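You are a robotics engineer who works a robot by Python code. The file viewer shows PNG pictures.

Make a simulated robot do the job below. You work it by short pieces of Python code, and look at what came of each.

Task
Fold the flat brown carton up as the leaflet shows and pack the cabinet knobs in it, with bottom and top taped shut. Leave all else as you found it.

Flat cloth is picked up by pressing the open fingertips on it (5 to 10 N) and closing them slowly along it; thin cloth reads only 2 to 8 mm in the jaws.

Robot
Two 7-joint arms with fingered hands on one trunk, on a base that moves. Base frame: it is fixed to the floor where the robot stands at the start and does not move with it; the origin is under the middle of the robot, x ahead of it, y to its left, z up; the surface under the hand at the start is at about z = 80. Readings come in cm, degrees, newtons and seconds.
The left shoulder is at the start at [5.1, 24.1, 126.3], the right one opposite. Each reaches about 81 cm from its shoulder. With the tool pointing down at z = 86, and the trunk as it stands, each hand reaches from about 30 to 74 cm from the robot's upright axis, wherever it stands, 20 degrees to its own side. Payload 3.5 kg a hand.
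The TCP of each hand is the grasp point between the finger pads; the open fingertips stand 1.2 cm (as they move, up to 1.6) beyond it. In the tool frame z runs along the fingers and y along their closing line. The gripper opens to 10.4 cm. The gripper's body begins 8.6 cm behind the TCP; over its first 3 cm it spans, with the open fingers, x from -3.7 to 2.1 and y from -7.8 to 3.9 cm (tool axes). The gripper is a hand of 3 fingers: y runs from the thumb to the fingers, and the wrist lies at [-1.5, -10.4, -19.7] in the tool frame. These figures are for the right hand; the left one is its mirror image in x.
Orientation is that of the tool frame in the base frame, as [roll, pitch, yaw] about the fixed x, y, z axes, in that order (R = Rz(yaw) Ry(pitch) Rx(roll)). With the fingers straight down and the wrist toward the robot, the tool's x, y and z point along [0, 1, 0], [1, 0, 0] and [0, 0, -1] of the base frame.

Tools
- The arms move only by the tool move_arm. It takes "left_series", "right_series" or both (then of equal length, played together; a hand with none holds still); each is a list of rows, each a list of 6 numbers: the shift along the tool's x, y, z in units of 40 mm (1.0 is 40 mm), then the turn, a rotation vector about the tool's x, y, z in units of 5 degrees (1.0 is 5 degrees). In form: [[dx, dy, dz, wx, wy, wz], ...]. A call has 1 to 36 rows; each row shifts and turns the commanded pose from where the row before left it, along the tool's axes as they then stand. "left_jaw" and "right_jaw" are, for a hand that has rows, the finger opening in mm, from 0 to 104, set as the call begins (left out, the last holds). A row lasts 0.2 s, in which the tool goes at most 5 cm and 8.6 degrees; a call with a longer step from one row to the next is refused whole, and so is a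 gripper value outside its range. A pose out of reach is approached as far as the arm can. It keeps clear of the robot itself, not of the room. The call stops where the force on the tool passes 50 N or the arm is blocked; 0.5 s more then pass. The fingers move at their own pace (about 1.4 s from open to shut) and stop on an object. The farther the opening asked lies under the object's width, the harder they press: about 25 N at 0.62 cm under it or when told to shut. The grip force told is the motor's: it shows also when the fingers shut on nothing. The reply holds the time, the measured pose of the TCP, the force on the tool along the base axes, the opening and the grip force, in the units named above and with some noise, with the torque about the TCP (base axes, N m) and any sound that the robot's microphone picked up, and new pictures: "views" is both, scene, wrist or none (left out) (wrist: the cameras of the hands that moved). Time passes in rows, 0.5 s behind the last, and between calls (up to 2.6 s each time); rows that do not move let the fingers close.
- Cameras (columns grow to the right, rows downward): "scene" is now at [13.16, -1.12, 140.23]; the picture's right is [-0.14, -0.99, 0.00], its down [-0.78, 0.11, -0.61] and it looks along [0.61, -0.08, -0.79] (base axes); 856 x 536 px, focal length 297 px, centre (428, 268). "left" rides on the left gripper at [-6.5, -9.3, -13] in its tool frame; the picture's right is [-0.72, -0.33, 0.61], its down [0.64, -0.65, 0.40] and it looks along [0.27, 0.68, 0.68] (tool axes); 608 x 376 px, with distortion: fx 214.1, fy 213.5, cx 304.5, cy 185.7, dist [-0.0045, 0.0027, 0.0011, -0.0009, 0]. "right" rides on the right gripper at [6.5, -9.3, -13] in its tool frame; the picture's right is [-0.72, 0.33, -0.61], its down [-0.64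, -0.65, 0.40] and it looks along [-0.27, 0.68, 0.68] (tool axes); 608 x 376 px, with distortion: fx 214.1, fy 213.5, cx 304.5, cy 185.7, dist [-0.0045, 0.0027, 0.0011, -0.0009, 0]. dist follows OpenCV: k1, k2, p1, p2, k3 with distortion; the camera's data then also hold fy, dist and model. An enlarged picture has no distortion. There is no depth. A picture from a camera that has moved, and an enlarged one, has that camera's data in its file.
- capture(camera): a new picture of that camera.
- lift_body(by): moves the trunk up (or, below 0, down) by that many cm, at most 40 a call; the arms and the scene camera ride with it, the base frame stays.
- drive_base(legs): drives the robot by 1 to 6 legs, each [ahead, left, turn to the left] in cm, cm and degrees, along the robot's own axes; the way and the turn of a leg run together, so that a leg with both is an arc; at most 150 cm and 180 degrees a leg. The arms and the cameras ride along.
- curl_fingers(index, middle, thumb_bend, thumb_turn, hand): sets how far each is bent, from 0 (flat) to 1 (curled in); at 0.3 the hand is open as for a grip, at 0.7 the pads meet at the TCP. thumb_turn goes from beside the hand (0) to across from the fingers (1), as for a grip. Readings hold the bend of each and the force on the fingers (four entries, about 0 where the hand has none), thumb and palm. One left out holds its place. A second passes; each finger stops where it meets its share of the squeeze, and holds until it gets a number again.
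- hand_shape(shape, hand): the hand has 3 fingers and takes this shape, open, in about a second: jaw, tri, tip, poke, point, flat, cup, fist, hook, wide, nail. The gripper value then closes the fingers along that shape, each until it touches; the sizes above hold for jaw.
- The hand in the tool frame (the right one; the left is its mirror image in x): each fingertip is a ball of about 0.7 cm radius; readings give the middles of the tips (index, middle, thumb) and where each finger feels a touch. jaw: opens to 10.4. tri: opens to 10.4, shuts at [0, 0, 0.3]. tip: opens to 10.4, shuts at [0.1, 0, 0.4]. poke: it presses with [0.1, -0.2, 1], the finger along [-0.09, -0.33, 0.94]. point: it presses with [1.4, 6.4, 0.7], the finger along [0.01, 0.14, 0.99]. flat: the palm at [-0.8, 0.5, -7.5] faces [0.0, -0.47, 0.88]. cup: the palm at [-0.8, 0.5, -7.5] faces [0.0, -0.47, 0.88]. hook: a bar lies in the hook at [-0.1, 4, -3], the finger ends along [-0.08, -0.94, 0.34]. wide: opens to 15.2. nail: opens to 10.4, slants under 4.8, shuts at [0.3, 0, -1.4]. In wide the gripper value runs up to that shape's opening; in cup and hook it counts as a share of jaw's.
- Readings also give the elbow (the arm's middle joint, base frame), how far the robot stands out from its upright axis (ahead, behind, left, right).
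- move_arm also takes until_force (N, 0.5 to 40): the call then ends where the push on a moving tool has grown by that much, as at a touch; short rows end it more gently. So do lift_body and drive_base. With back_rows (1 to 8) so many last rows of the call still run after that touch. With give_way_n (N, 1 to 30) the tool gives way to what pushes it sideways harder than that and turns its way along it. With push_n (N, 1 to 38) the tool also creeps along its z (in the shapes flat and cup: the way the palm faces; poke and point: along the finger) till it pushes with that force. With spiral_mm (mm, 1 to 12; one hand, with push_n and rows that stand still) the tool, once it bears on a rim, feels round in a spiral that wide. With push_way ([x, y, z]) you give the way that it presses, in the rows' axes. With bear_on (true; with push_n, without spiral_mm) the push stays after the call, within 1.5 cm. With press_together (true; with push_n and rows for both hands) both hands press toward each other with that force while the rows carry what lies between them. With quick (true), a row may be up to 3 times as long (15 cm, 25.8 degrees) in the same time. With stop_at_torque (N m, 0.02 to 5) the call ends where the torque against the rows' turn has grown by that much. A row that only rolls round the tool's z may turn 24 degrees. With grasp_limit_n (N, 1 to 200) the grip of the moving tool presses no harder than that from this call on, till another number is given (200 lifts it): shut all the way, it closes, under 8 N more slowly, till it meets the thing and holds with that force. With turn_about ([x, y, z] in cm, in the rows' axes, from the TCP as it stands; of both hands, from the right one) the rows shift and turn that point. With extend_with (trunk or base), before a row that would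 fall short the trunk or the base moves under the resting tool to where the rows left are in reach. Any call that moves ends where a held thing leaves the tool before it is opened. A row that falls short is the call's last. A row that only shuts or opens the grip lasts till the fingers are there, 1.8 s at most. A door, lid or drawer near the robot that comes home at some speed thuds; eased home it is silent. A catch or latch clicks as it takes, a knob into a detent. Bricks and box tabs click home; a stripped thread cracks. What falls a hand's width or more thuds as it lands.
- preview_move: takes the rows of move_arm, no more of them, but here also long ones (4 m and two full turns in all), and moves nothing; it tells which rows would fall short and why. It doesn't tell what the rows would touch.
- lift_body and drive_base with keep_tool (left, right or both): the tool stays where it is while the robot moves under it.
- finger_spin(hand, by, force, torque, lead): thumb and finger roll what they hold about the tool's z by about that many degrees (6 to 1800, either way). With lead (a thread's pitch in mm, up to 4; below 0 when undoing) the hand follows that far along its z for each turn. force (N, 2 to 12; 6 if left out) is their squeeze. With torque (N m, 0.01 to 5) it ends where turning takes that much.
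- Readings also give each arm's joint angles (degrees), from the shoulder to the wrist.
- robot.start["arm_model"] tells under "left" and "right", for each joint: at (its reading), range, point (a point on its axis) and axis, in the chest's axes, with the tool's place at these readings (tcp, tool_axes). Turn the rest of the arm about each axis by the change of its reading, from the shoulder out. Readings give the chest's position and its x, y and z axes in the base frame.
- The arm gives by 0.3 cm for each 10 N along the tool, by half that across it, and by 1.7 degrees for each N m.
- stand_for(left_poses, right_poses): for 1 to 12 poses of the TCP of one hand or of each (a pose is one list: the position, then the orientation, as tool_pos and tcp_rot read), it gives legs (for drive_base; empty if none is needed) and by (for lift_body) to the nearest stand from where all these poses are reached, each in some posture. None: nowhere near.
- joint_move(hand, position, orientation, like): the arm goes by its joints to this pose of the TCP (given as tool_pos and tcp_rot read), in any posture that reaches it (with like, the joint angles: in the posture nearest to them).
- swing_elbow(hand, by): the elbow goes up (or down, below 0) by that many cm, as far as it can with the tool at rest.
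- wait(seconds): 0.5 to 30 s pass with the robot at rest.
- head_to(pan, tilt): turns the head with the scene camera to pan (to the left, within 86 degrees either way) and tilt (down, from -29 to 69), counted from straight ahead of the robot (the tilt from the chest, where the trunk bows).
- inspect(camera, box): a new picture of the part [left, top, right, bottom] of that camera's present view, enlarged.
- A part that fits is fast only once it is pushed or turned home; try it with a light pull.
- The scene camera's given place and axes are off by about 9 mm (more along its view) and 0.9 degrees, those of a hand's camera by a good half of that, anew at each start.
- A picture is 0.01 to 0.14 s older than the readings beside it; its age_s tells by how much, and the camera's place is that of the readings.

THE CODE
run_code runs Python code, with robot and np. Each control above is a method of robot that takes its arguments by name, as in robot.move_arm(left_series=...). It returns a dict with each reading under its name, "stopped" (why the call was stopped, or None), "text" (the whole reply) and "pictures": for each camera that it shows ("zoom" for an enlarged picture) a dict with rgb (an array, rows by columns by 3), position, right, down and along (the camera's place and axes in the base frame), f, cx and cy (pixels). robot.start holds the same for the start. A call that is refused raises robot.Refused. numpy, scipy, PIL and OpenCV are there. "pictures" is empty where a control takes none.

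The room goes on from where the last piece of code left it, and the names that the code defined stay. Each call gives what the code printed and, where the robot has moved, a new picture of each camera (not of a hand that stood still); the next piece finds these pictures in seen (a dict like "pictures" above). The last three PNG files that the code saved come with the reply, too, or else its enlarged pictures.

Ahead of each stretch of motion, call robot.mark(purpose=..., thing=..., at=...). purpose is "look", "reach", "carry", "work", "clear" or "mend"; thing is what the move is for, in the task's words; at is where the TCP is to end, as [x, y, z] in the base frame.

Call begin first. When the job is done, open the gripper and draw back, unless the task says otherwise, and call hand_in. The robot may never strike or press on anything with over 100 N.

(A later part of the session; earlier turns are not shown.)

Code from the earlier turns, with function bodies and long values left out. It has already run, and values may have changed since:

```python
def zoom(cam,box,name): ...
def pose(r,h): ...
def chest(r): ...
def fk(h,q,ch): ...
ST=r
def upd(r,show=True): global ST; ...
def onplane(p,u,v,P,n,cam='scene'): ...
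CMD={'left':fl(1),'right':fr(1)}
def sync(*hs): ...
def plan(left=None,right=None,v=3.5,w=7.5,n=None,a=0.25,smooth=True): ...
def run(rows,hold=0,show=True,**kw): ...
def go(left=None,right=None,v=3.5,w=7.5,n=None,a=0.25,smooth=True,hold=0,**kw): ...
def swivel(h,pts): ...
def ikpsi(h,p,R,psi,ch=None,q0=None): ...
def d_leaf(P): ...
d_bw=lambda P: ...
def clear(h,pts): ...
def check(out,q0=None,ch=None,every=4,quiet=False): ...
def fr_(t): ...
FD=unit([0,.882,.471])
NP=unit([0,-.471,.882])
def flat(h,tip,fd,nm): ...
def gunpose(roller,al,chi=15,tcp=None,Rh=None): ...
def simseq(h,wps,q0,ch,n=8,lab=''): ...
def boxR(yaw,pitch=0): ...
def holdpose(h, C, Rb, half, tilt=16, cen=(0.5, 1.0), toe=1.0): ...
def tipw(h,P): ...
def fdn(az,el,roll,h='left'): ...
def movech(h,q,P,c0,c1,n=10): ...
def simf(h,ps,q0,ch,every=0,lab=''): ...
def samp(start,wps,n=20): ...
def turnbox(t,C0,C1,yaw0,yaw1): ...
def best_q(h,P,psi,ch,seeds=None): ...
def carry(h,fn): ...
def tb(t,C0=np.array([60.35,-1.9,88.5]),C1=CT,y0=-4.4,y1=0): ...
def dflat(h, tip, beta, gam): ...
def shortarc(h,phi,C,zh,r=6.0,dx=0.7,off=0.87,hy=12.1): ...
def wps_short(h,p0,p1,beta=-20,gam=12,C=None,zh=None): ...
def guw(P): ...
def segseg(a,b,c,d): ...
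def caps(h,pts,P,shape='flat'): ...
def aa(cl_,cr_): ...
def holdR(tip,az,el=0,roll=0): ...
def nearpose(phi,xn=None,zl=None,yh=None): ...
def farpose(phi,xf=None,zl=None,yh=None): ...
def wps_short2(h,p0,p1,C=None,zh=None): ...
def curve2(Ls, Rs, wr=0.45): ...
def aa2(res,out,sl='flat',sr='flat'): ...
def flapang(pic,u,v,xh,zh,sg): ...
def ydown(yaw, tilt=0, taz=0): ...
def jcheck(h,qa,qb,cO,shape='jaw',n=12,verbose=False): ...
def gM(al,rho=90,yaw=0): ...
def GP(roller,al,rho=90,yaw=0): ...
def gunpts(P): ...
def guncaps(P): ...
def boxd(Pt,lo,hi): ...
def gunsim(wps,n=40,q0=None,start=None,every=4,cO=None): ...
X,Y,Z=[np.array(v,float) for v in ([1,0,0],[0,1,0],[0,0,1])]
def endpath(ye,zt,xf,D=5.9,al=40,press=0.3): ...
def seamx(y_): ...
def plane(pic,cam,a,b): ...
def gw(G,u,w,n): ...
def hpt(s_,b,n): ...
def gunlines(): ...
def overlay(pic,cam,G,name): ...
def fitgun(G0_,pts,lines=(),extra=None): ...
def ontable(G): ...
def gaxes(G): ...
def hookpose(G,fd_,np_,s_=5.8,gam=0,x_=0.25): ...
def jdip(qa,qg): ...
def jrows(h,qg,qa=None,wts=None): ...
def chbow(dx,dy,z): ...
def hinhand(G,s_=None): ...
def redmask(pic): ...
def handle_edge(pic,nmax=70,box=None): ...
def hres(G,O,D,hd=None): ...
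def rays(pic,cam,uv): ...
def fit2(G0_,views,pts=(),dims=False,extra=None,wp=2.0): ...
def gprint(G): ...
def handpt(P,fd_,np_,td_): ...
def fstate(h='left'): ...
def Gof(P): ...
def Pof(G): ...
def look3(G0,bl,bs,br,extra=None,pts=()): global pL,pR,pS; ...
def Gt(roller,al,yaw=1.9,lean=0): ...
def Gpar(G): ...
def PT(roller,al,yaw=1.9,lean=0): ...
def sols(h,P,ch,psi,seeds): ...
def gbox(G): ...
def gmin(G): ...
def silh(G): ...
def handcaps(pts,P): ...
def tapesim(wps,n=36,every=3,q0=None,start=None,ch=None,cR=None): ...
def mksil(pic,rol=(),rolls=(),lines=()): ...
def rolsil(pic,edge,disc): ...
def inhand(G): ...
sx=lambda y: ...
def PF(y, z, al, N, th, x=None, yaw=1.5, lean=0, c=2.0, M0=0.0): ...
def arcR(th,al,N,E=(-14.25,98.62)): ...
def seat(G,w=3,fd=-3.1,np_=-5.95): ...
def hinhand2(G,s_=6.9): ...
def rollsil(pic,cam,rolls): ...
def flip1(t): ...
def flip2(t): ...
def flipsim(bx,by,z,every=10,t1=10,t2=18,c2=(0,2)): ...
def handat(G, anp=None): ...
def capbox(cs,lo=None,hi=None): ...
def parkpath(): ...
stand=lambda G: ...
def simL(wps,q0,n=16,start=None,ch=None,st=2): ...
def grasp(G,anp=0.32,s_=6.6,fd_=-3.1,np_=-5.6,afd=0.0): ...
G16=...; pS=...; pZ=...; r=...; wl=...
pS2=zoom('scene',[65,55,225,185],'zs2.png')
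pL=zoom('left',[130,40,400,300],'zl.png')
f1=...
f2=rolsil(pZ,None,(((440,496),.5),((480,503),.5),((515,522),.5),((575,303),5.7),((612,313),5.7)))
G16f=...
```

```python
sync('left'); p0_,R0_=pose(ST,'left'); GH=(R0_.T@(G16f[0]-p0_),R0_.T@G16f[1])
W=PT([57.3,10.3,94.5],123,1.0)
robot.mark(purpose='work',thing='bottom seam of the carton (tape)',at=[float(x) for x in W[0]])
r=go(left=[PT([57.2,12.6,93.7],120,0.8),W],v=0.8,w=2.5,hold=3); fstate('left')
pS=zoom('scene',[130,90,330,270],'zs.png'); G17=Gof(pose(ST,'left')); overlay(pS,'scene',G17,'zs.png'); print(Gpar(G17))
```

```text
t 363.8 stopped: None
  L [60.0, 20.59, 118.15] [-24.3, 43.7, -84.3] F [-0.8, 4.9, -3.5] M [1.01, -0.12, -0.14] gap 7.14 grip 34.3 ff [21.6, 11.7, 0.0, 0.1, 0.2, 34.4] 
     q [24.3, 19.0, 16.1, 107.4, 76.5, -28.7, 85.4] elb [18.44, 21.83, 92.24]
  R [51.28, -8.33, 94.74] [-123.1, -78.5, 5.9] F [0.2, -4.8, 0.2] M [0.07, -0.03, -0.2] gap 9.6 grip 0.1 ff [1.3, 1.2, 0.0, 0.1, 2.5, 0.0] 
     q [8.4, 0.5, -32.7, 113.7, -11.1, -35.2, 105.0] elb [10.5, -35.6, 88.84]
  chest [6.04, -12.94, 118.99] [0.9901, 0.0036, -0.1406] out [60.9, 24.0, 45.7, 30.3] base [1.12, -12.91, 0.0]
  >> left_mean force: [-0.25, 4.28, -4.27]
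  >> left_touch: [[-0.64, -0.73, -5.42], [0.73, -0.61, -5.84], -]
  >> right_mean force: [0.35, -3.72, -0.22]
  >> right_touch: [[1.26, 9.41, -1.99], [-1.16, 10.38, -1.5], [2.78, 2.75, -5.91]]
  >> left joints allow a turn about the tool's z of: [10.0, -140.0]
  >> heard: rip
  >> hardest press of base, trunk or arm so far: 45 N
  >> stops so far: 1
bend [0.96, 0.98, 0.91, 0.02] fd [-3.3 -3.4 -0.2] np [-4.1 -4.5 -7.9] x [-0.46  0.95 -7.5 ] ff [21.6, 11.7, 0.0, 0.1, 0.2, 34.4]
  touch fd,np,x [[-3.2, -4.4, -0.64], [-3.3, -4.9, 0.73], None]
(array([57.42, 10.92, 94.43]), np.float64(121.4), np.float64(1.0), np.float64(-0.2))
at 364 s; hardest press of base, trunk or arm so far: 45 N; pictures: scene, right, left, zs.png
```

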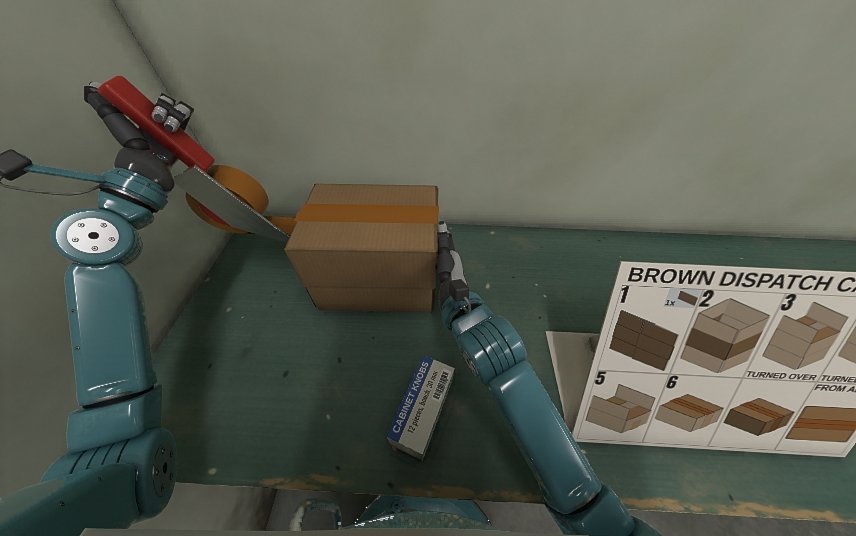

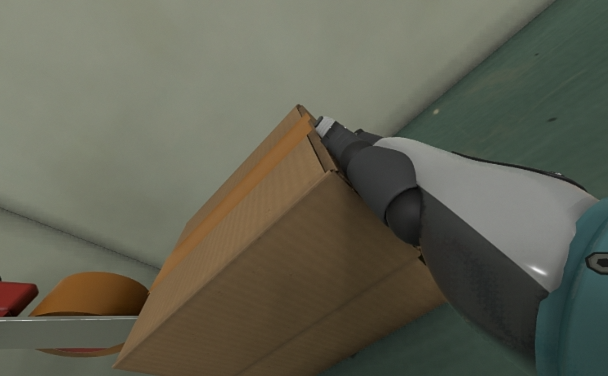

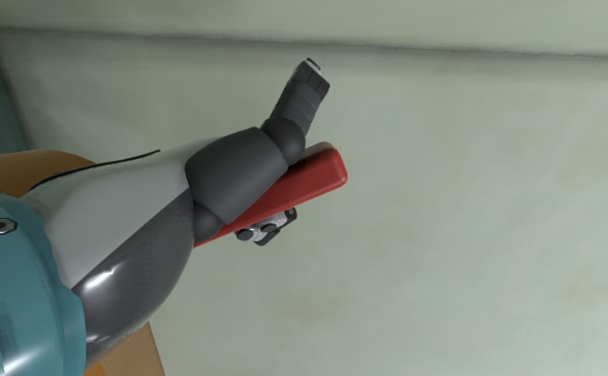

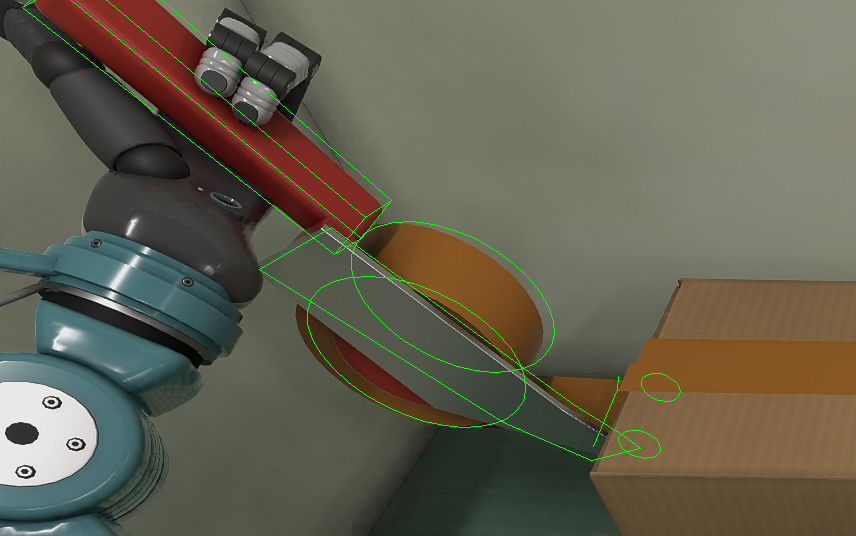

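```python
sx=lambda y:57.3-0.012*(y-11)
KW=dict(c=1.7,M0=0.094,yaw=1.0)
def arcL(th,al,N,E): t=np.radians(th); return PF(E[0]+1.25*np.cos(t),E[1]+1.25*np.sin(t),al,N,th,**KW)
EL=(10.25,98.6)
wt=[PF(11.5,94.3,121,4.9,0,**KW),PF(11.5,96.5,120,4.9,0,**KW),PF(11.5,98.2,119,4.9,0,**KW),arcL(25,118,5,EL),arcL(55,116,5.2,EL),arcL(85,114,5.5,EL),PF(7.5,99.88,109,5.5,90,**KW)]
print([Gpar(Gof(w))[:2] for w in wt])
rows,out=plan(left=wt,v=0.7,w=2); res=check(out,every=5)
r=run(rows,hold=3); fstate('left')
pS=zoom('scene',[170,80,370,260],'zs.png'); G17=Gof(pose(ST,'left')); overlay(pS,'scene',G17,'zs.png'); print(Gpar(G17))
```

```text
[(array([57.29,  9.95, 95.1 ]), np.float64(125.4)), (array([57.29,  9.94, 97.28]), np.float64(124.4)), (array([57.29,  9.93, 98.95]), np.float64(123.4)), (array([57.3 , 10.16, 99.56]), np.float64(121.3)), (array([57.3 , 10.45, 99.59]), np.float64(117.1)), (array([57.31, 10.77, 99.37]), np.float64(112.5)), (array([57.34,  8.02, 99.42]), np.float64(107.4))]
l 4 [ 59.9  21.2 118. ] [ 24  18  17 107  77 -28  87] psi 12 elb [18.5 21.1 92.1] wr [ 41.5  27.1 106.8] 
l 9 [ 60.   20.9 120.4] [ 27  18  17 109  69 -31  95] psi 11 elb [19.6 21.2 92.7] wr [ 41.5  26.9 109.1] 
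l 14 [ 60.   20.1 122.9] [ 30  18  17 111  63 -34 100] psi 10 elb [21.1 21.4 93.4] wr [ 41.5  26.5 111.9] 
l 19 [ 60.   18.6 123.9] [ 32  19  15 112  59 -37 101] psi 11 elb [21.9 21.7 94. ] wr [ 41.6  25.8 113.5] 
l 24 [ 60.   16.9 124.3] [ 33  20  13 114  57 -39 101] psi 12 elb [22.3 22.1 94.4] wr [ 41.6  25.  114.5] 
l 29 [ 60.1  14.7 124.5] [ 34  19  11 115  52 -40 102] psi 11 elb [23.  21.3 94.5] wr [ 41.6  23.2 115.2] 
l 34 [ 60.1  12.4 124.7] [ 35  17   9 117  47 -42 103] psi 11 elb [23.6 20.3 94.4] wr [ 41.7  21.3 115.8] 
l 38 [ 60.1  11.6 124.8] [ 36  16   8 117  46 -43 103] psi 10 elb [23.8 19.9 94.4] wr [ 41.7  20.7 115.9] 
left min clearance {'lwall': 5.3, 'leaf': 50.1, 'bwall': 30.3, 'bench': 5.3} max err 0.0 0.0
t 373.2 stopped: None
  L [59.93, 11.88, 124.99] [-21.5, 60.9, -82.2] F [0.1, 8.5, 4.2] M [1.88, 0.13, -0.28] gap 7.11 grip 44.8 ff [22.9, 19.0, 0.0, 0.0, 0.0, 47.5] 
     q [36.3, 18.6, 7.8, 117.1, 47.6, -43.5, 101.2] elb [23.97, 21.46, 94.69]
  R [51.23, -8.33, 94.67] [-123.1, -78.5, 6.0] F [0.2, -5.5, -0.1] M [0.03, 0.01, -0.23] gap 0.0 grip 0.0 ff [1.7, 1.3, 0.0, 0.0, 2.8, 0.1] 
     q [8.4, 0.5, -32.7, 113.7, -11.1, -35.3, 105.0] elb [10.5, -35.6, 88.84]
  chest [5.9, -12.98, 118.97] [0.9902, 0.0036, -0.1399] out [60.7, 24.0, 39.9, 30.3] base [1.12, -12.91, 0.0]
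  >> left_mean force: [0.01, 8.61, 5.08]
  >> left_touch: [[-0.51, -0.93, -5.28], [0.77, -0.71, -5.96], -]
  >> right_mean force: [-0.28, -5.35, -0.25]
  >> right_touch: [[1.14, 9.37, -1.87], [-1.05, 10.33, -1.39], [2.7, 2.65, -5.97]]
  >> left joints allow a turn about the tool's z of: [360.0, -150.0]
  >> hardest press of base, trunk or arm so far: 45 N
  >> stops so far: 1
bend [0.95, 0.99, 0.91, 0.02] fd [-3.4 -3.4 -0.1] np [-3.9 -4.5 -7.8] x [-0.43  0.91 -7.33] ff [22.9, 19.0, 0.0, 0.0, 0.0, 47.5]
  touch fd,np,x [[-3.3, -4.2, -0.51], [-3.4, -4.9, 0.77], None]
(array([57.2 ,  9.69, 99.48]), np.float64(104.2), np.float64(0.8), np.float64(-0.2))
at 373 s; hardest press of base, trunk or arm so far: 45 N; pictures: scene, right, left, zs.png
```

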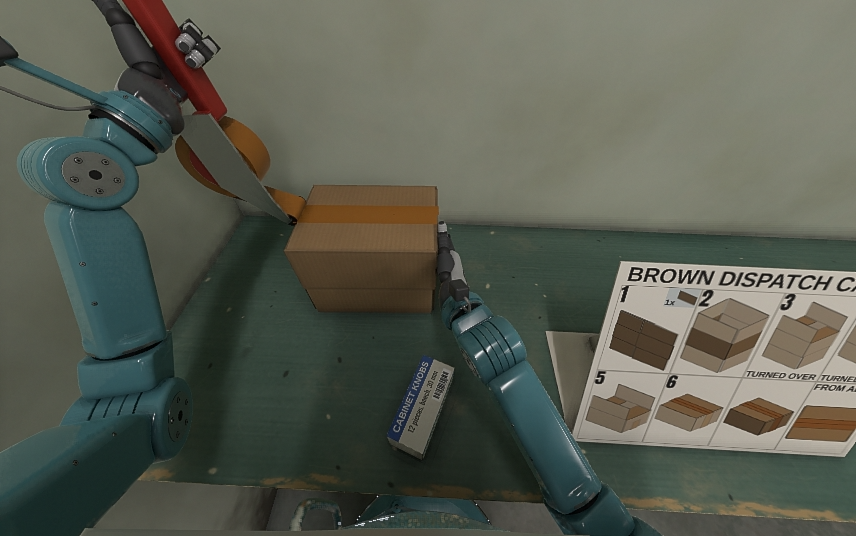

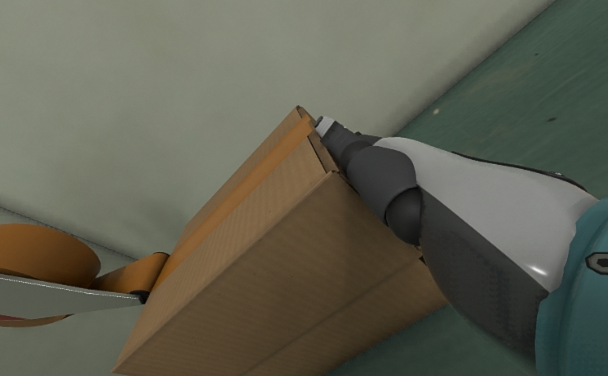

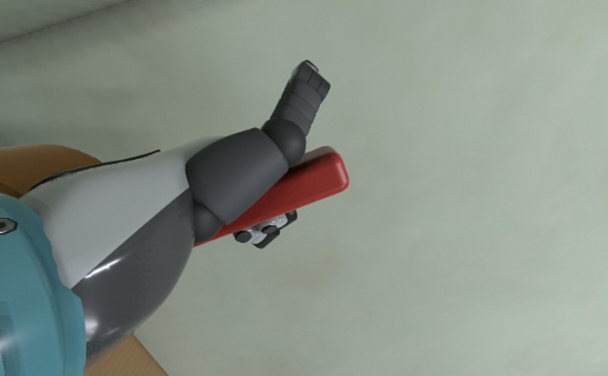

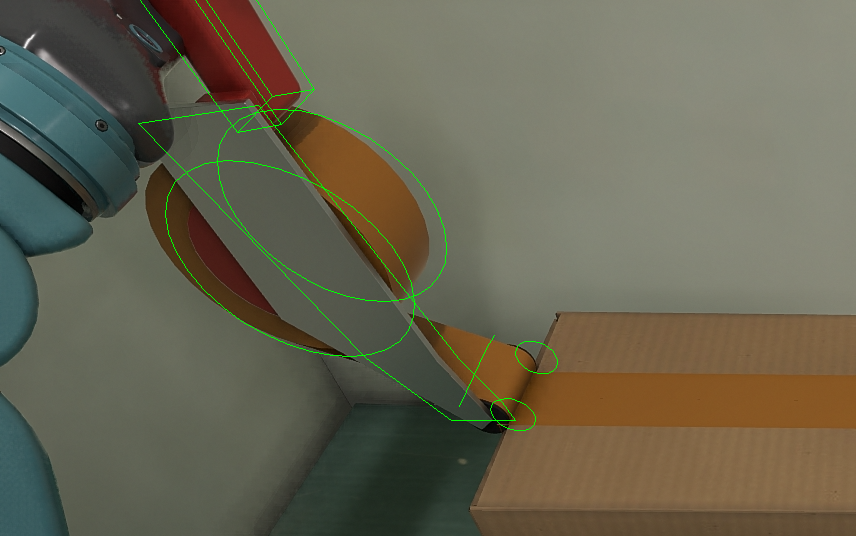

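```python
wt=[PT([57.5,9.2,99.75],106.5,1.0),PT([57.5,9.2,100.0],105.5,1.0),PT([57.5,8.3,99.85],103,1.0),PT([57.5,6.5,99.62],99,1.0)]
r=go(left=wt,v=0.7,w=2,hold=3); fstate('left')
pS=zoom('scene',[210,80,410,260],'zs.png'); G17=Gof(pose(ST,'left')); overlay(pS,'scene',G17,'zs.png'); print(Gpar(G17))
```

```text
t 376.9 stopped: None
  L [60.33, 6.49, 125.35] [-20.5, 65.7, -80.9] F [0.4, -0.8, 1.1] M [-0.39, 0.02, 0.03] gap 7.02 grip 31.5 ff [18.0, 16.8, 0.1, 0.1, 15.7, 12.9] 
     q [39.3, 13.2, 1.9, 119.3, 36.2, -47.9, 103.1] elb [25.68, 18.23, 95.09]
  R [51.14, -8.07, 94.72] [-123.1, -78.4, 6.4] F [0.6, 0.2, -0.4] M [-0.02, 0.01, 0.0] gap 0.0 grip 0.1 ff [0.0, 0.1, 0.0, 0.0, 0.1, 0.1] 
     q [8.8, 0.6, -33.0, 113.5, -10.7, -35.4, 104.9] elb [10.86, -35.72, 88.62]
  chest [5.93, -13.02, 118.97] [0.9901, 0.0036, -0.1402] out [61.0, 24.0, 36.6, 30.4] base [1.12, -12.91, 0.0]
  >> left_mean force: [0.03, 0.17, -0.89]
  >> left_touch: [[-0.54, -0.8, -5.47], [0.83, -0.77, -5.93], [-3.94, -1.34, -7.2]]
  >> right_mean force: [0.22, -0.02, 0.01]
  >> left joints allow a turn about the tool's z of: [360.0, -120.0]
  >> heard: rip
  >> hardest press of base, trunk or arm so far: 45 N
  >> stops so far: 1
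bend [0.96, 0.99, 0.9, 0.03] fd [-3.3 -3.4 -0.1] np [-4.1 -4.5 -7.7] x [-0.51  0.91 -7.48] ff [18.0, 16.8, 0.1, 0.1, 15.7, 12.9]
  touch fd,np,x [[-3.3, -4.4, -0.54], [-3.5, -4.9, 0.83], [-4.6, -5.7, -3.94]]
(array([57.49,  6.43, 99.76]), np.float64(99.3), np.float64(1.2), np.float64(-0.0))
at 377 s; hardest press of base, trunk or arm so far: 45 N; pictures: scene, left, zs.png
```

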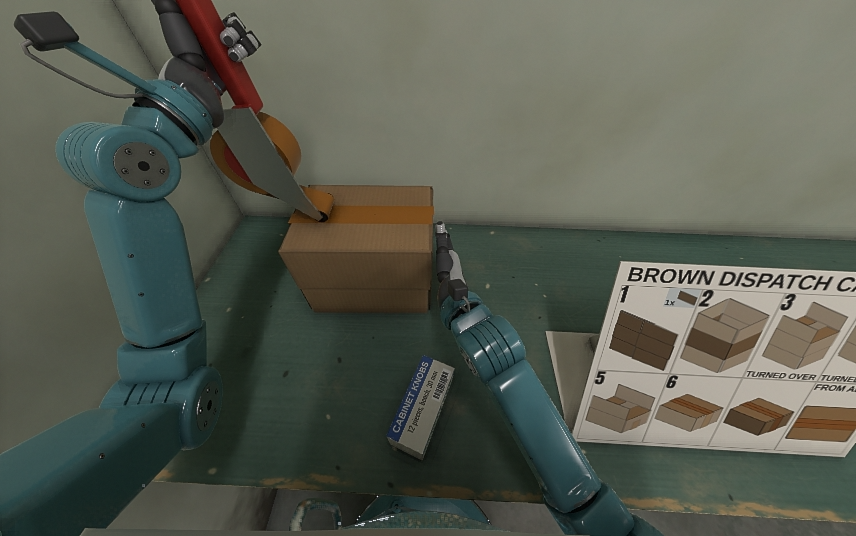

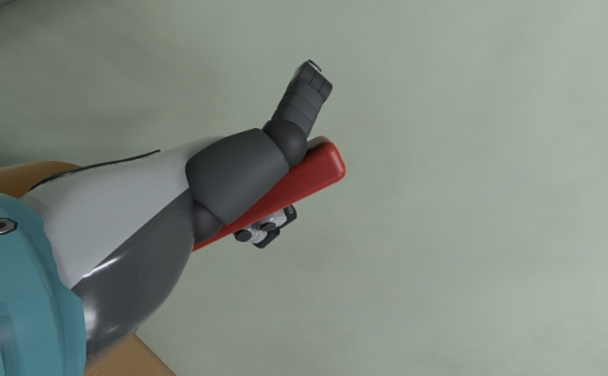

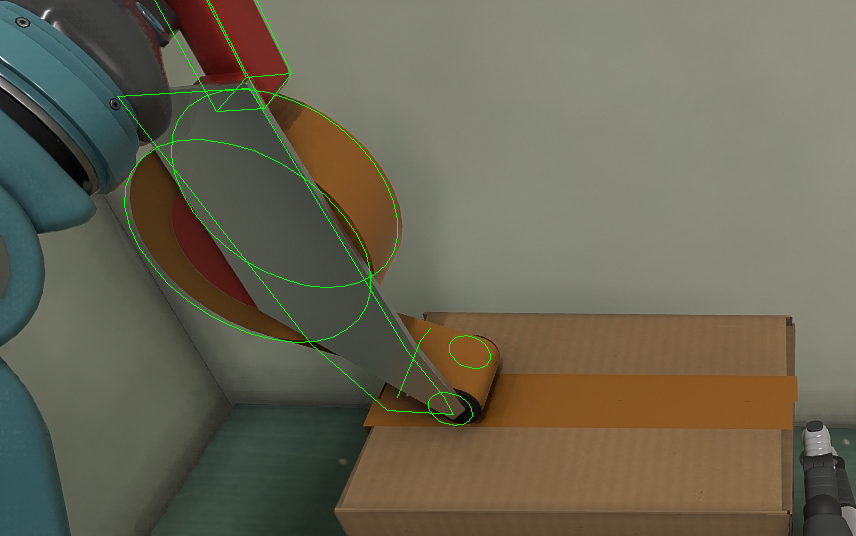

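```python
pZ=zoom('scene',[295,185,355,235],'zz.png'); pC=zoom('scene',[270,170,460,320],'zc.png')
def endsim(dy,al,z,psi,tipy,az,el,roll=0,bx=1.12,by=-12.9,depth=5,show=True):
    ch=chbow(bx,by+0,z); yr=-13.2+dy
    PRh=holdR([51.4,tipy,99.0],az,el,roll); qR,e1,_,ptsR=ikpsi('right',*PRh,35,ch,[40,17,-71,121,-10,-71,54]); cR=caps('right',ptsR,PRh,'flat')
    P=PT([57.5,yr-1.2,98.7-depth],al,1); q,e,ea,pts=ikpsi('left',*P,psi,ch,[70,-10,-75,65,0,-55,130]); hc_=handcaps(pts,P)
    lf=min((round(min(d_leaf(c[1]),d_leaf(c[2]))-c[3],1),c[0]) for c in hc_)
    if show: print('dy',dy,'al',al,'z',z,np.round(q).astype(int),'psi',round(swivel('left',pts)),'err %.1f'%e,'elb',np.round(pts[3]),'wr',np.round(pts[5]),'aa %.1f %s %s'%aa(hc_,cR),'leaf',lf,'| R',np.round(qR).astype(int),'wr',np.round(ptsR[5]),'leafR %.1f'%clear('right',ptsR)['leaf'])
for dy,al in ((7,12),(7,22),(4,22),(10,12)):
    for z in (122,128):
        endsim(dy,al,z,70,-2+dy*0.5,30,0)
endsim(7,12,128,70,5,30,0); endsim(7,12,128,70,-2,30,0); endsim(7,12,128,70,2,15,0); endsim(7,12,128,70,2,30,-6); endsim(7,12,128,85,2,30,0)
```

```text
dy 7 al 12 z 122 [ 70 -15 -89  59  -6 -61 114] psi 70 err 0.0 elb [ 33.   1. 109.] wr [ 42. -25. 105.] aa -1.7 fore hand leaf (np.float64(1.4), 'cam') | R [ 36   8 -71 114 -16 -70  51] wr [ 28. -12. 105.] leafR 3.6
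dy 7 al 12 z 128 [ 63 -21 -92  41 -12 -49 121] psi 70 err 0.0 elb [ 29.  -2. 114.] wr [ 42. -25. 105.] aa -0.5 fore wr leaf (np.float64(1.4), 'cam') | R [ 31   9 -72 103 -21 -58  56] wr [ 28. -12. 105.] leafR 8.7
dy 7 al 22 z 122 [ 72  -9 -86  70  -5 -62 121] psi 70 err 0.0 elb [ 34.   4. 110.] wr [ 42. -23. 108.] aa 0.1 fore hand leaf (np.float64(3.9), 'cam') | R [ 36   8 -71 114 -16 -70  51] wr [ 28. -12. 105.] leafR 3.6
dy 7 al 22 z 128 [ 65 -12 -89  57 -12 -53 127] psi 70 err 0.0 elb [ 31.   2. 114.] wr [ 42. -23. 108.] aa 1.4 fore hand leaf (np.float64(3.9), 'cam') | R [ 31   9 -72 103 -21 -58  56] wr [ 28. -12. 105.] leafR 8.7
dy 4 al 22 z 122 [ 73 -16 -87  61  -5 -60 121] psi 70 err 0.0 elb [ 33.   0. 110.] wr [ 42. -26. 108.] aa 0.2 fore hand leaf (np.float64(2.4), 'cam') | R [ 35  10 -69 116 -16 -69  50] wr [ 28. -14. 105.] leafR 3.9
dy 4 al 22 z 128 [ 66 -20 -90  45 -12 -50 129] psi 70 err 0.0 elb [ 30.  -2. 115.] wr [ 42. -26. 108.] aa 1.3 fore wr leaf (np.float64(2.4), 'cam') | R [ 30  11 -70 106 -21 -58  55] wr [ 28. -14. 105.] leafR 9.0
dy 10 al 12 z 122 [ 70  -8 -88  68  -6 -63 113] psi 70 err 0.0 elb [ 34.   4. 108.] wr [ 42. -22. 105.] aa -1.7 fore hand leaf (np.float64(3.6), 'cam') | R [ 37   5 -72 111 -17 -70  52] wr [ 28. -11. 105.] leafR 3.3
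dy 10 al 12 z 128 [ 63 -12 -91  53 -12 -53 120] psi 70 err 0.0 elb [ 30.   2. 113.] wr [ 42. -22. 105.] aa -0.4 fore hand leaf (np.float64(3.6), 'cam') | R [ 32   6 -73 101 -22 -59  57] wr [ 28. -11. 105.] leafR 8.3
dy 7 al 12 z 128 [ 63 -21 -92  41 -12 -49 121] psi 70 err 0.0 elb [ 29.  -2. 114.] wr [ 42. -25. 105.] aa -0.9 fore wr leaf (np.float64(1.4), 'cam') | R [ 34   3 -75  97 -23 -59  59] wr [ 28.  -9. 105.] leafR 8.1
dy 7 al 12 z 128 [ 63 -21 -92  41 -12 -49 121] psi 70 err 0.0 elb [ 29.  -2. 114.] wr [ 42. -25. 105.] aa -0.3 fore hand leaf (np.float64(1.4), 'cam') | R [ 28  15 -68 109 -20 -57  53] wr [ 28. -16. 105.] leafR 9.6
dy 7 al 12 z 128 [ 63 -21 -92  41 -12 -49 121] psi 70 err 0.0 elb [ 29.  -2. 114.] wr [ 42. -25. 105.] aa -0.8 elb wr leaf (np.float64(1.4), 'cam') | R [ 34  -2 -80  94 -31 -76  71] wr [ 25.  -5. 105.] leafR 8.6
dy 7 al 12 z 128 [ 63 -21 -92  41 -12 -49 121] psi 70 err 0.0 elb [ 29.  -2. 114.] wr [ 42. -25. 105.] aa 1.8 fore wr leaf (np.float64(1.4), 'cam') | R [ 30   9 -74  99 -32 -52  64] wr [ 28. -12. 102.] leafR 9.0
dy 7 al 12 z 128 [  68  -21 -104   41   -3  -50  128] psi 85 err 0.0 elb [ 30.  -2. 115.] wr [ 42. -25. 105.] aa 0.5 fore wr leaf (np.float64(1.4), 'cam') | R [ 31   8 -72 103 -22 -59  56] wr [ 28. -12. 105.] leafR 8.5
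at 377 s; hardest press of base, trunk or arm so far: 45 N; pictures: zz.png, zc.png
```

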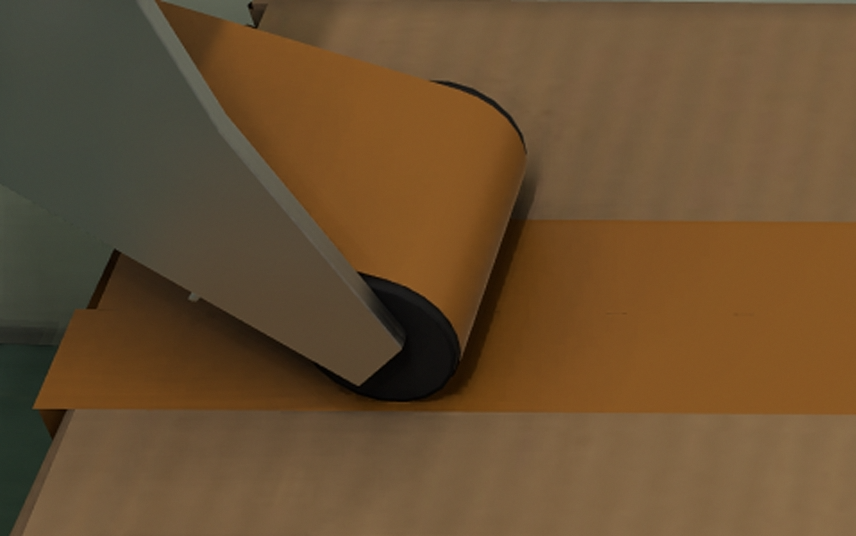

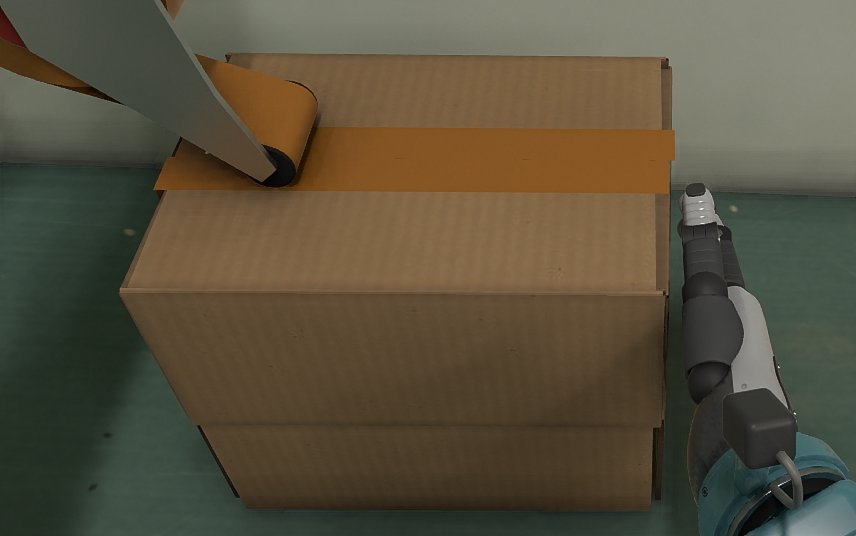

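```python
f2=rolsil(pZ,None,(((325,372),.5),((360,395),.5),((400,402),.5),((445,385),.5),((460,345),.5),((430,298),.5),((370,273),.5),((450,81),5.7),((505,110),5.7),((525,148),5.7)))
pS2=zoom('scene',[150,0,310,130],'zs2.png'); pL=zoom('left',[130,40,400,300],'zl.png')
G17f=fit2((G17[0]+[0,-.5,0],G17[1]),[(pS2,'scene',None),(pL,'left',[190,130,440,320])],extra=lambda G:f2(G)+seat(G,1.5,-3.1,-5.75)+[2*(gw(G,0,0,3)[2]-99.88)])
print(Gpar(G17f),np.round(f2(G17f),2)); inhand(G17f)
p0_,R0_=pose(ST,'left'); GH=(R0_.T@(G17f[0]-p0_),R0_.T@G17f[1])
cs={nm:onplane(pC,*uv,[0,0,98.7],Z) for nm,uv in dict(nl=(120,291),fl=(227,55),fr=(671,60),nr=(668,295)).items()}
print({k:np.round(v,2).tolist() for k,v in cs.items()})
Mnow=0.224*3.3*np.cos(np.radians(100))-4.1*(0.114*np.cos(np.radians(100))+0.03*np.sin(np.radians(100))); print(Mnow)
sx=lambda y:57.2
KW=dict(c=1.5,M0=Mnow,yaw=0.6)
Q0=CMD['right']
Ls=[PF(2,99.85,90,5.5,90,**KW),PF(-1,99.85,82,5.5,90,**KW),PF(-1.5,99.85,78,5.5,90,**KW)]
Rs=[(Q0[0]+[0,0.5,0],Q0[1]),(Q0[0]+[0,2.5,0],Q0[1]),(Q0[0]+[0,5.0,0],Q0[1])]
F=curve2(Ls,Rs); rows,out=plan(left=F['left'],right=F['right'],v=1.5,w=3); res=check(out,every=4); print(aa2(res,out))
r=run(rows,hold=3); fstate('left')
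```

```text
n [70, 70] rms [0.28, 0.08] dims 
(array([57.69,  5.92, 99.69]), np.float64(100.6), np.float64(1.8), np.float64(-0.1)) [ 0.19  0.26  0.11 -0.24 -0.14  0.34  0.7   0.05  0.04  0.06]
2 [-3.26 -7.29  4.57] 6.4 [-3.03 -5.94  0.39] 12 [-2.73 -4.23 -4.93] a [ 0.05  0.31 -0.95] b [-0.   -0.95 -0.31] n [ 1.   -0.02  0.05]
{'nl': [47.98, 11.06, 98.7], 'fl': [65.46, 11.02, 98.7], 'fr': [65.83, -13.34, 98.7], 'nr': [48.41, -13.31, 98.7]}
-0.16832892831037322
l 3 [ 60.1   2.6 125.1] [ 41  11  -3 120  31 -51 103] psi 11 elb [26.3 16.8 95.4] wr [ 41.7  13.5 118.6] 
l 7 [ 59.9  -3.1 124.9] [ 45  11 -13 120  22 -53 107] psi 16 elb [27.8 16.2 96.5] wr [ 41.6   8.6 119.6] 
l 11 [ 60.   -8.8 124.1] [ 50  11 -24 118  12 -56 112] psi 23 elb [29.6 15.6 98.2] wr [ 41.7   3.5 120.3] 
l 14 [ 60.  -10.8 123.5] [ 53  12 -29 117  10 -57 114] psi 28 elb [30.5 16.  99.2] wr [ 41.7   1.7 120.5] 
left min clearance {'lwall': 14.3, 'leaf': 34.4, 'bwall': 29.4, 'bench': 8.4} max err 0.0 0.0
r 3 [51.1 -7.9 94.8] [ 14   7 -40 113 -18 -38 120] psi 11 elb [ 13.4 -38.9  88.9] wr [ 33.  -20.8  97.2] 
r 7 [51.1 -7.4 94.8] [ 19  12 -47 113 -23 -41 132] psi 20 elb [ 15.9 -41.1  89.7] wr [ 33.  -20.3  97.2] 
r 11 [51.1 -5.5 94.8] [ 23  11 -51 110 -27 -43 138] psi 22 elb [ 17.4 -40.5  90.1] wr [ 33.  -18.4  97.2] 
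r 14 [51.1 -3.  94.8] [ 29  10 -59 107 -31 -47 147] psi 28 elb [ 20.3 -40.1  91.2] wr [ 33.  -15.9  97.2] 
right min clearance {'lwall': 48.7, 'leaf': 3.4, 'bwall': 37.0, 'bench': 3.2} max err 0.0 0.0
arm-arm 15.9
(12.9, 'fore', 'cam')
t 381.0 stopped: None
  L [59.92, -10.86, 123.75] [25.2, 86.6, -36.6] F [-0.8, 0.3, 3.3] M [0.15, 0.04, 0.01] gap 7.02 grip 25.8 ff [16.9, 11.3, 0.0, 0.0, 9.1, 13.9] 
     q [53.0, 11.5, -28.9, 117.5, 9.3, -58.3, 114.4] elb [30.74, 15.9, 99.47]
  R [51.23, -3.09, 94.72] [-122.6, -78.4, 5.6] F [0.4, -3.2, -0.8] M [-0.06, 0.0, -0.2] gap 9.58 grip 0.0 ff [0.8, 1.4, 0.1, 0.0, 0.3, 0.1] 
     q [13.4, -2.7, -40.8, 107.1, -23.9, -37.0, 117.8] elb [12.84, -33.61, 89.05]
  chest [6.0, -13.0, 119.04] [0.9902, 0.0037, -0.1398] out [60.8, 24.0, 35.1, 30.2] base [1.12, -12.91, 0.0]
  >> left_mean force: [0.28, 0.14, 3.36]
  >> left_touch: [[-0.6, -0.84, -5.52], [0.9, -0.59, -5.9], [-3.97, -1.36, -7.16]]
  >> right_mean force: [0.68, -2.57, -0.14]
  >> right_touch: [[1.23, 9.33, -1.98], [-1.1, 10.44, -1.56], -]
  >> left joints allow a turn about the tool's z of: [340.0, -110.0]
  >> right joints allow a turn about the tool's z of: [10.0, -30.0]
  >> heard: rip, rip
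  >> hardest press of base, trunk or arm so far: 45 N
  >> stops so far: 1
bend [0.96, 0.99, 0.88, 0.02] fd [-3.3 -3.3 -0.2] np [-4.1 -4.5 -7.8] x [-0.48  1.1  -7.49] ff [16.9, 11.3, 0.0, 0.0, 9.1, 13.9]
  touch fd,np,x [[-3.3, -4.5, -0.6], [-3.3, -4.9, 0.9], [-4.6, -5.7, -3.97]]
at 381 s; hardest press of base, trunk or arm so far: 45 N; pictures: scene, right, left, zs2.png, zl.png
```

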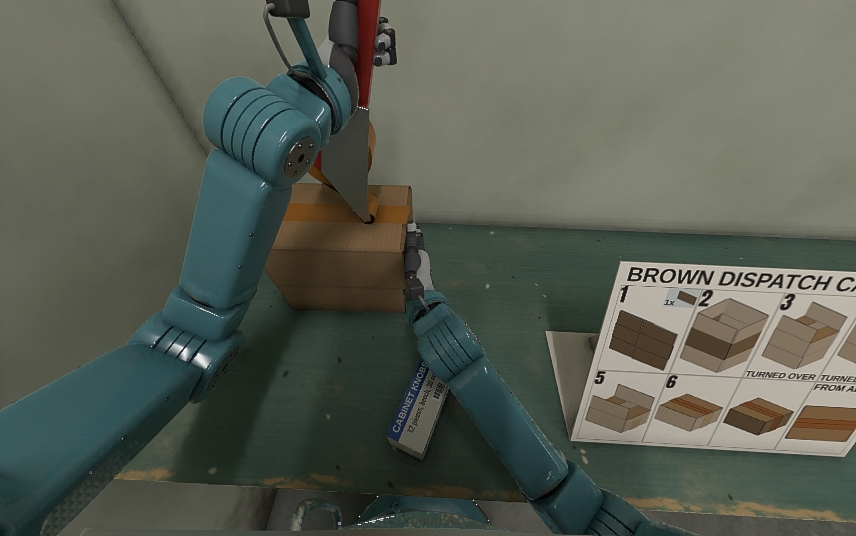

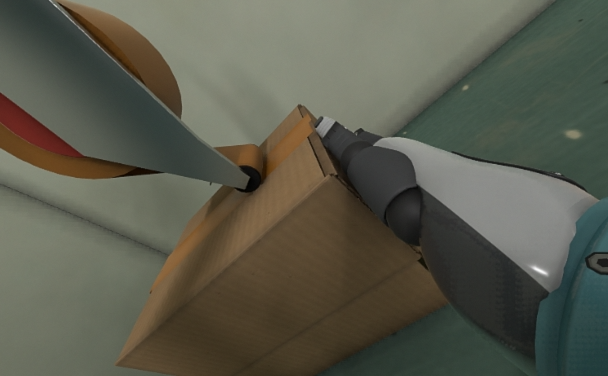

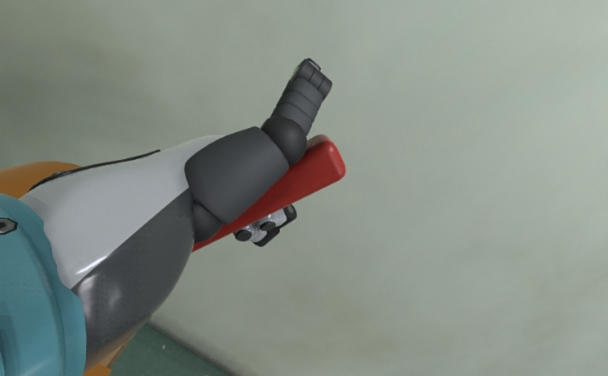

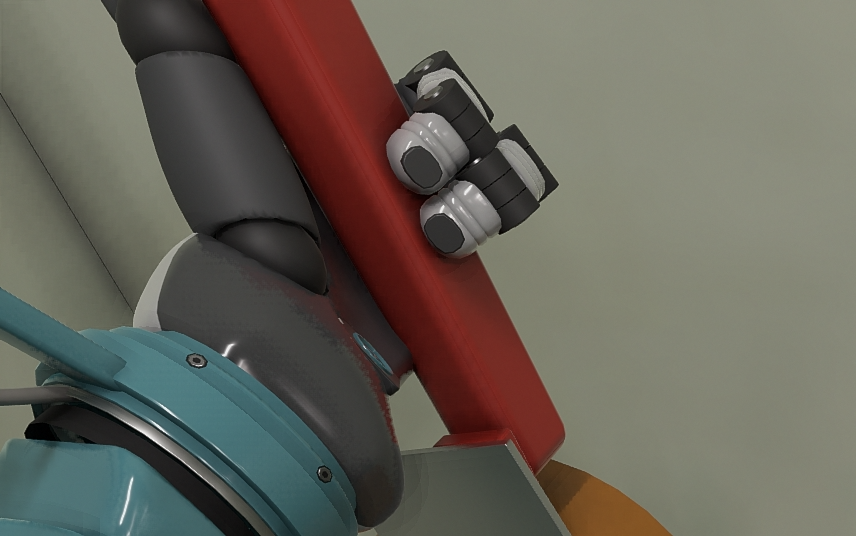

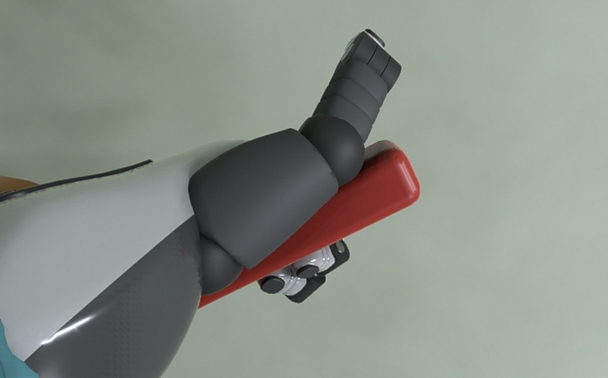

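```python
r=robot.lift_body(by=9,keep_tool='both'); upd(r); sync('right')
Q0=CMD['right']; PRh=holdR([51.2,2.5,99.9],30,0.5)
Rs=[(Q0[0]+[-2,-1.5,0.5],Q0[1]),flat('right',[50,-10.5,99],*fdn(8,4,65,'right')),holdR([49.5,-4,102.3],22,2,25),holdR([51,2,101.5],30,0.5),PRh]
rows,out=plan(right=Rs,v=2.5,w=7); res=check(out,every=2)
pl_=pose(ST,'left'); cL=handcaps(fk('left',np.array(ST['left_joint angles']),chest(ST))[2],pl_)
BLO=np.array([48.0,-9.0,80]); BHI=np.array([65.9,15.6,98.7])
for x,P in list(zip(res['right'],out['right']))[::2]:
    c_=caps('right',x[3],P); print('%.1f %s %s'%aa(cL,c_),capbox(c_))
pC=zoom('scene',[250,180,440,330],'zc.png')
```

```text
t 382.6 stopped: None
  L [59.88, -10.86, 123.74] [25.6, 86.5, -36.4] F [0.8, -1.4, 5.5] M [0.21, 0.03, -0.01] gap 7.17 grip 26.2 ff [17.5, 11.8, 0.1, 0.0, 10.9, 13.1] 
     q [44.0, 13.2, -30.6, 113.7, 5.9, -47.8, 115.2] elb [26.74, 16.64, 102.48]
  R [51.04, -3.04, 94.65] [-123.1, -78.4, 6.3] F [-0.5, -1.2, 0.4] M [0.0, -0.04, -0.07] gap 9.58 grip 0.0 ff [0.7, 0.3, 0.1, 0.0, 0.0, 0.1] 
     q [10.2, -3.7, -38.0, 95.4, -28.3, -25.0, 122.1] elb [11.27, -33.34, 94.78]
  chest [4.54, -12.88, 124.38] [0.9952, 0.0037, -0.0983] out [60.7, 24.0, 36.1, 30.1] base [1.12, -12.91, 0.0]
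  >> left_touch: [[-0.61, -0.8, -5.44], [0.94, -0.64, -5.85], [-3.95, -1.27, -7.12]]
  >> right_touch: [[1.13, 9.33, -1.9], [-0.94, 10.29, -1.38], -]
  >> right hand out of reach, approached as far as the arm can: row 1
  >> hardest press of base, trunk or arm so far: 45 N
  >> stops so far: 1
r 1 [49.5 -4.3 95. ] [ 10   2 -42 101 -31 -29 129] psi 5 elb [ 10.9 -36.   94.2] wr [ 31.4 -17.2  97.5] 
r 3 [45.9 -4.9 96.1] [ 12  11 -51 110 -33 -37 130] psi 15 elb [ 11.5 -40.3  94.5] wr [ 28.3 -18.3  99.2] 
r 5 [41.9 -5.1 97.4] [ 14  17 -59 120 -32 -47 124] psi 22 elb [ 12.6 -43.5  95.2] wr [ 25.  -19.2 101.7] 
r 7 [40.5 -5.1 97.7] [ 19  20 -63 124 -28 -53 114] psi 28 elb [ 14.9 -44.8  96.1] wr [ 24.4 -19.6 103.5] 
r 9 [40.2 -4.8 97.6] [ 27  21 -68 126 -22 -60 102] psi 35 elb [ 18.2 -45.1  97.4] wr [ 24.9 -19.2 105.4] 
r 11 [40.1 -4.2 97.3] [ 34  20 -72 126 -17 -66  91] psi 40 elb [ 21.4 -44.4  98.8] wr [ 25.4 -18.  107.1] 
r 13 [40.1 -3.5 96.9] [ 40  17 -76 124 -13 -72  81] psi 45 elb [ 24.1 -43.  100.2] wr [ 25.7 -16.2 108.3] 
r 15 [41.7 -2.5 96.1] [ 46  14 -80 119 -11 -74  72] psi 49 elb [ 26.5 -41.2 101.7] wr [ 26.9 -14.  108.4] 
r 17 [43.  -1.4 94.9] [ 50  10 -83 113 -11 -74  66] psi 53 elb [ 28.  -39.5 102.8] wr [ 27.9 -11.9 107.5] 
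r 19 [43.3 -0.8 93.2] [ 49  10 -84 110 -13 -72  67] psi 53 elb [ 27.6 -39.1 102.4] wr [ 28.1 -11.3 105.9] 
right min clearance {'lwall': 44.3, 'leaf': 2.9, 'bwall': 37.8, 'bench': 9.3} max err 0.0 0.0
6.1 roller thumb (-1.0, 'fing')
7.3 roller thumb (0.2, 'fing')
6.5 roller fing (0.0, 'fing')
6.5 roller fing (-0.3, 'fing')
5.5 roller fing (0.6, 'fing')
4.2 roller fing (1.6, 'fing')
3.4 roller fing (2.1, 'fing')
3.0 roller fing (2.2, 'fing')
2.3 plate2 fing (1.5, 'fing')
2.4 plate2 fing (-0.2, 'fing')
at 383 s; hardest press of base, trunk or arm so far: 45 N; pictures: scene, zc.png
```

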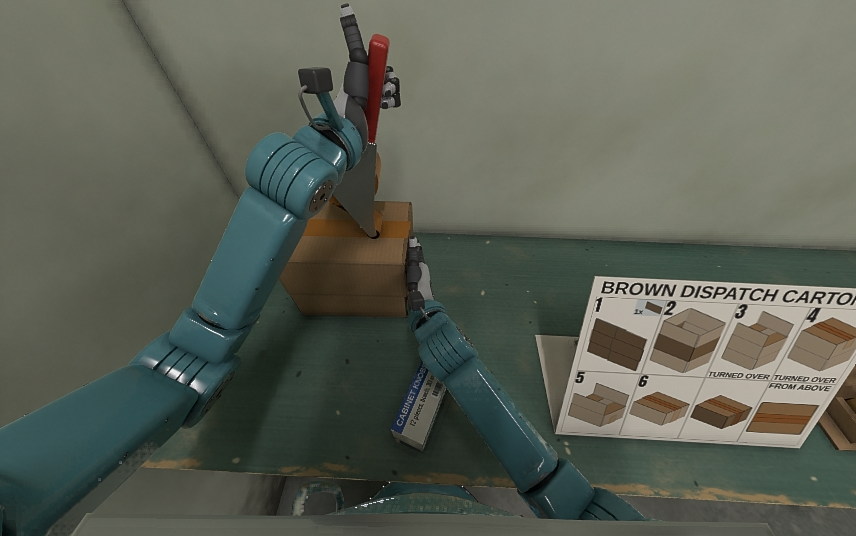

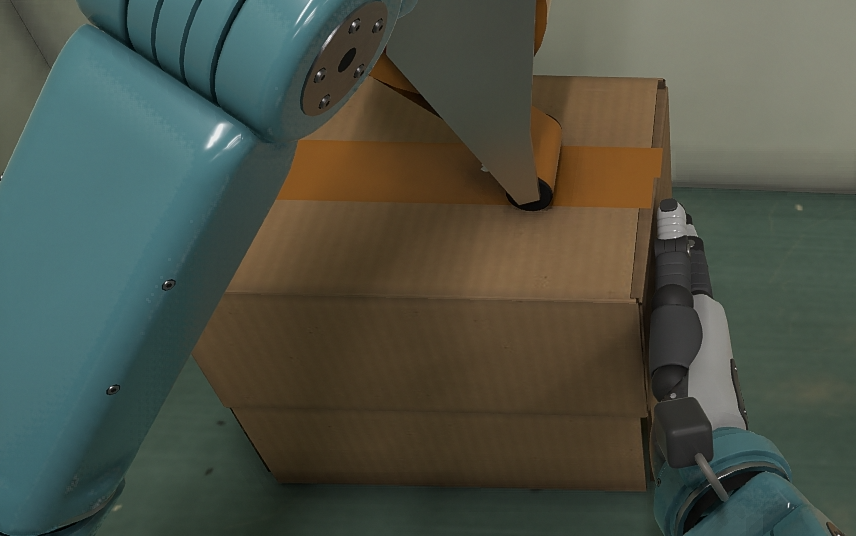

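```python
from PIL import Image
o=robot.capture(camera='scene'); pS=o['pictures']['scene']; Image.fromarray(pS['rgb']).resize((1712,1072),Image.LANCZOS).save('s.png')
o=robot.capture(camera='left'); Image.fromarray(o['pictures']['left']['rgb']).resize((1216,752),Image.LANCZOS).save('l.png')
o=robot.capture(camera='right'); Image.fromarray(o['pictures']['right']['rgb']).resize((1216,752),Image.LANCZOS).save('r.png')
print(o['text'])
print({k:ST[k] for k in ST if k not in('pictures','text')})
```

```text
taken
{'stopped': None, 'time': 382.6, 'left_tool_pos': [59.88, -10.86, 123.74], 'left_tcp_rot': [25.6, 86.5, -36.4], 'left_ft_force': [0.8, -1.4, 5.5], 'left_moment': [0.21, 0.03, -0.01], 'left_finger_gap': 7.17, 'left_gripper_force': 26.2, 'left_shape': 'fingers', 'left_bend': [0.96, 0.99, 0.89, 0.02], 'left_finger forces': [17.5, 11.8, 0.1, 0.0, 10.9, 13.1], 'left_fingertips': [[-0.48, -0.94, -5.15], [1.0, -0.79, -5.48], [-7.61, 3.4, -7.07]], 'left_touch': [[-0.61, -0.8, -5.44], [0.94, -0.64, -5.85], [-3.95, -1.27, -7.12]], 'left_joint angles': [44.0, 13.2, -30.6, 113.7, 5.9, -47.8, 115.2], 'left_elbow': [26.74, 16.64, 102.48], 'right_tool_pos': [51.04, -3.04, 94.65], 'right_tcp_rot': [-123.1, -78.4, 6.3], 'right_ft_force': [-0.5, -1.2, 0.4], 'right_moment': [0.0, -0.04, -0.07], 'right_finger_gap': 9.58, 'right_gripper_force': 0.0, 'right_shape': 'flat', 'right_bend': [0.0, 0.0, 0.32, 0.0], 'right_finger forces': [0.7, 0.3, 0.1, 0.0, 0.0, 0.1], 'right_fingertips': [[1.23, 9.65, -2.35], [-1.22, 10.64, -1.84], [4.05, 5.55, -4.7]], 'right_touch': [[1.13, 9.33, -1.9], [-0.94, 10.29, -1.38], None], 'right_joint angles': [10.2, -3.7, -38.0, 95.4, -28.3, -25.0, 122.1], 'right_elbow': [11.27, -33.34, 94.78], 'right hand out of reach, approached as far as the arm can': 'row 1',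 'trunk travel left (down, up)': [-34.1, 41.3], 'robot x, y, heading': [1.12, -12.91, 0.0], 'stands out': [60.7, 24.0, 36.1, 30.1], 'chest position': [4.54, -12.88, 124.38], 'chest axes': [[0.9952, 0.0037, -0.0983], [-0.0036, 1.0, 0.0002], [0.0983, 0.0002, 0.9952]], 'head pan, tilt': [0.0, 50.0], 'hardest press of base, trunk or arm so far': '45 N', 'stops so far': 1}
at 383 s; hardest press of base, trunk or arm so far: 45 N; pictures: s.png, l.png, r.png
```

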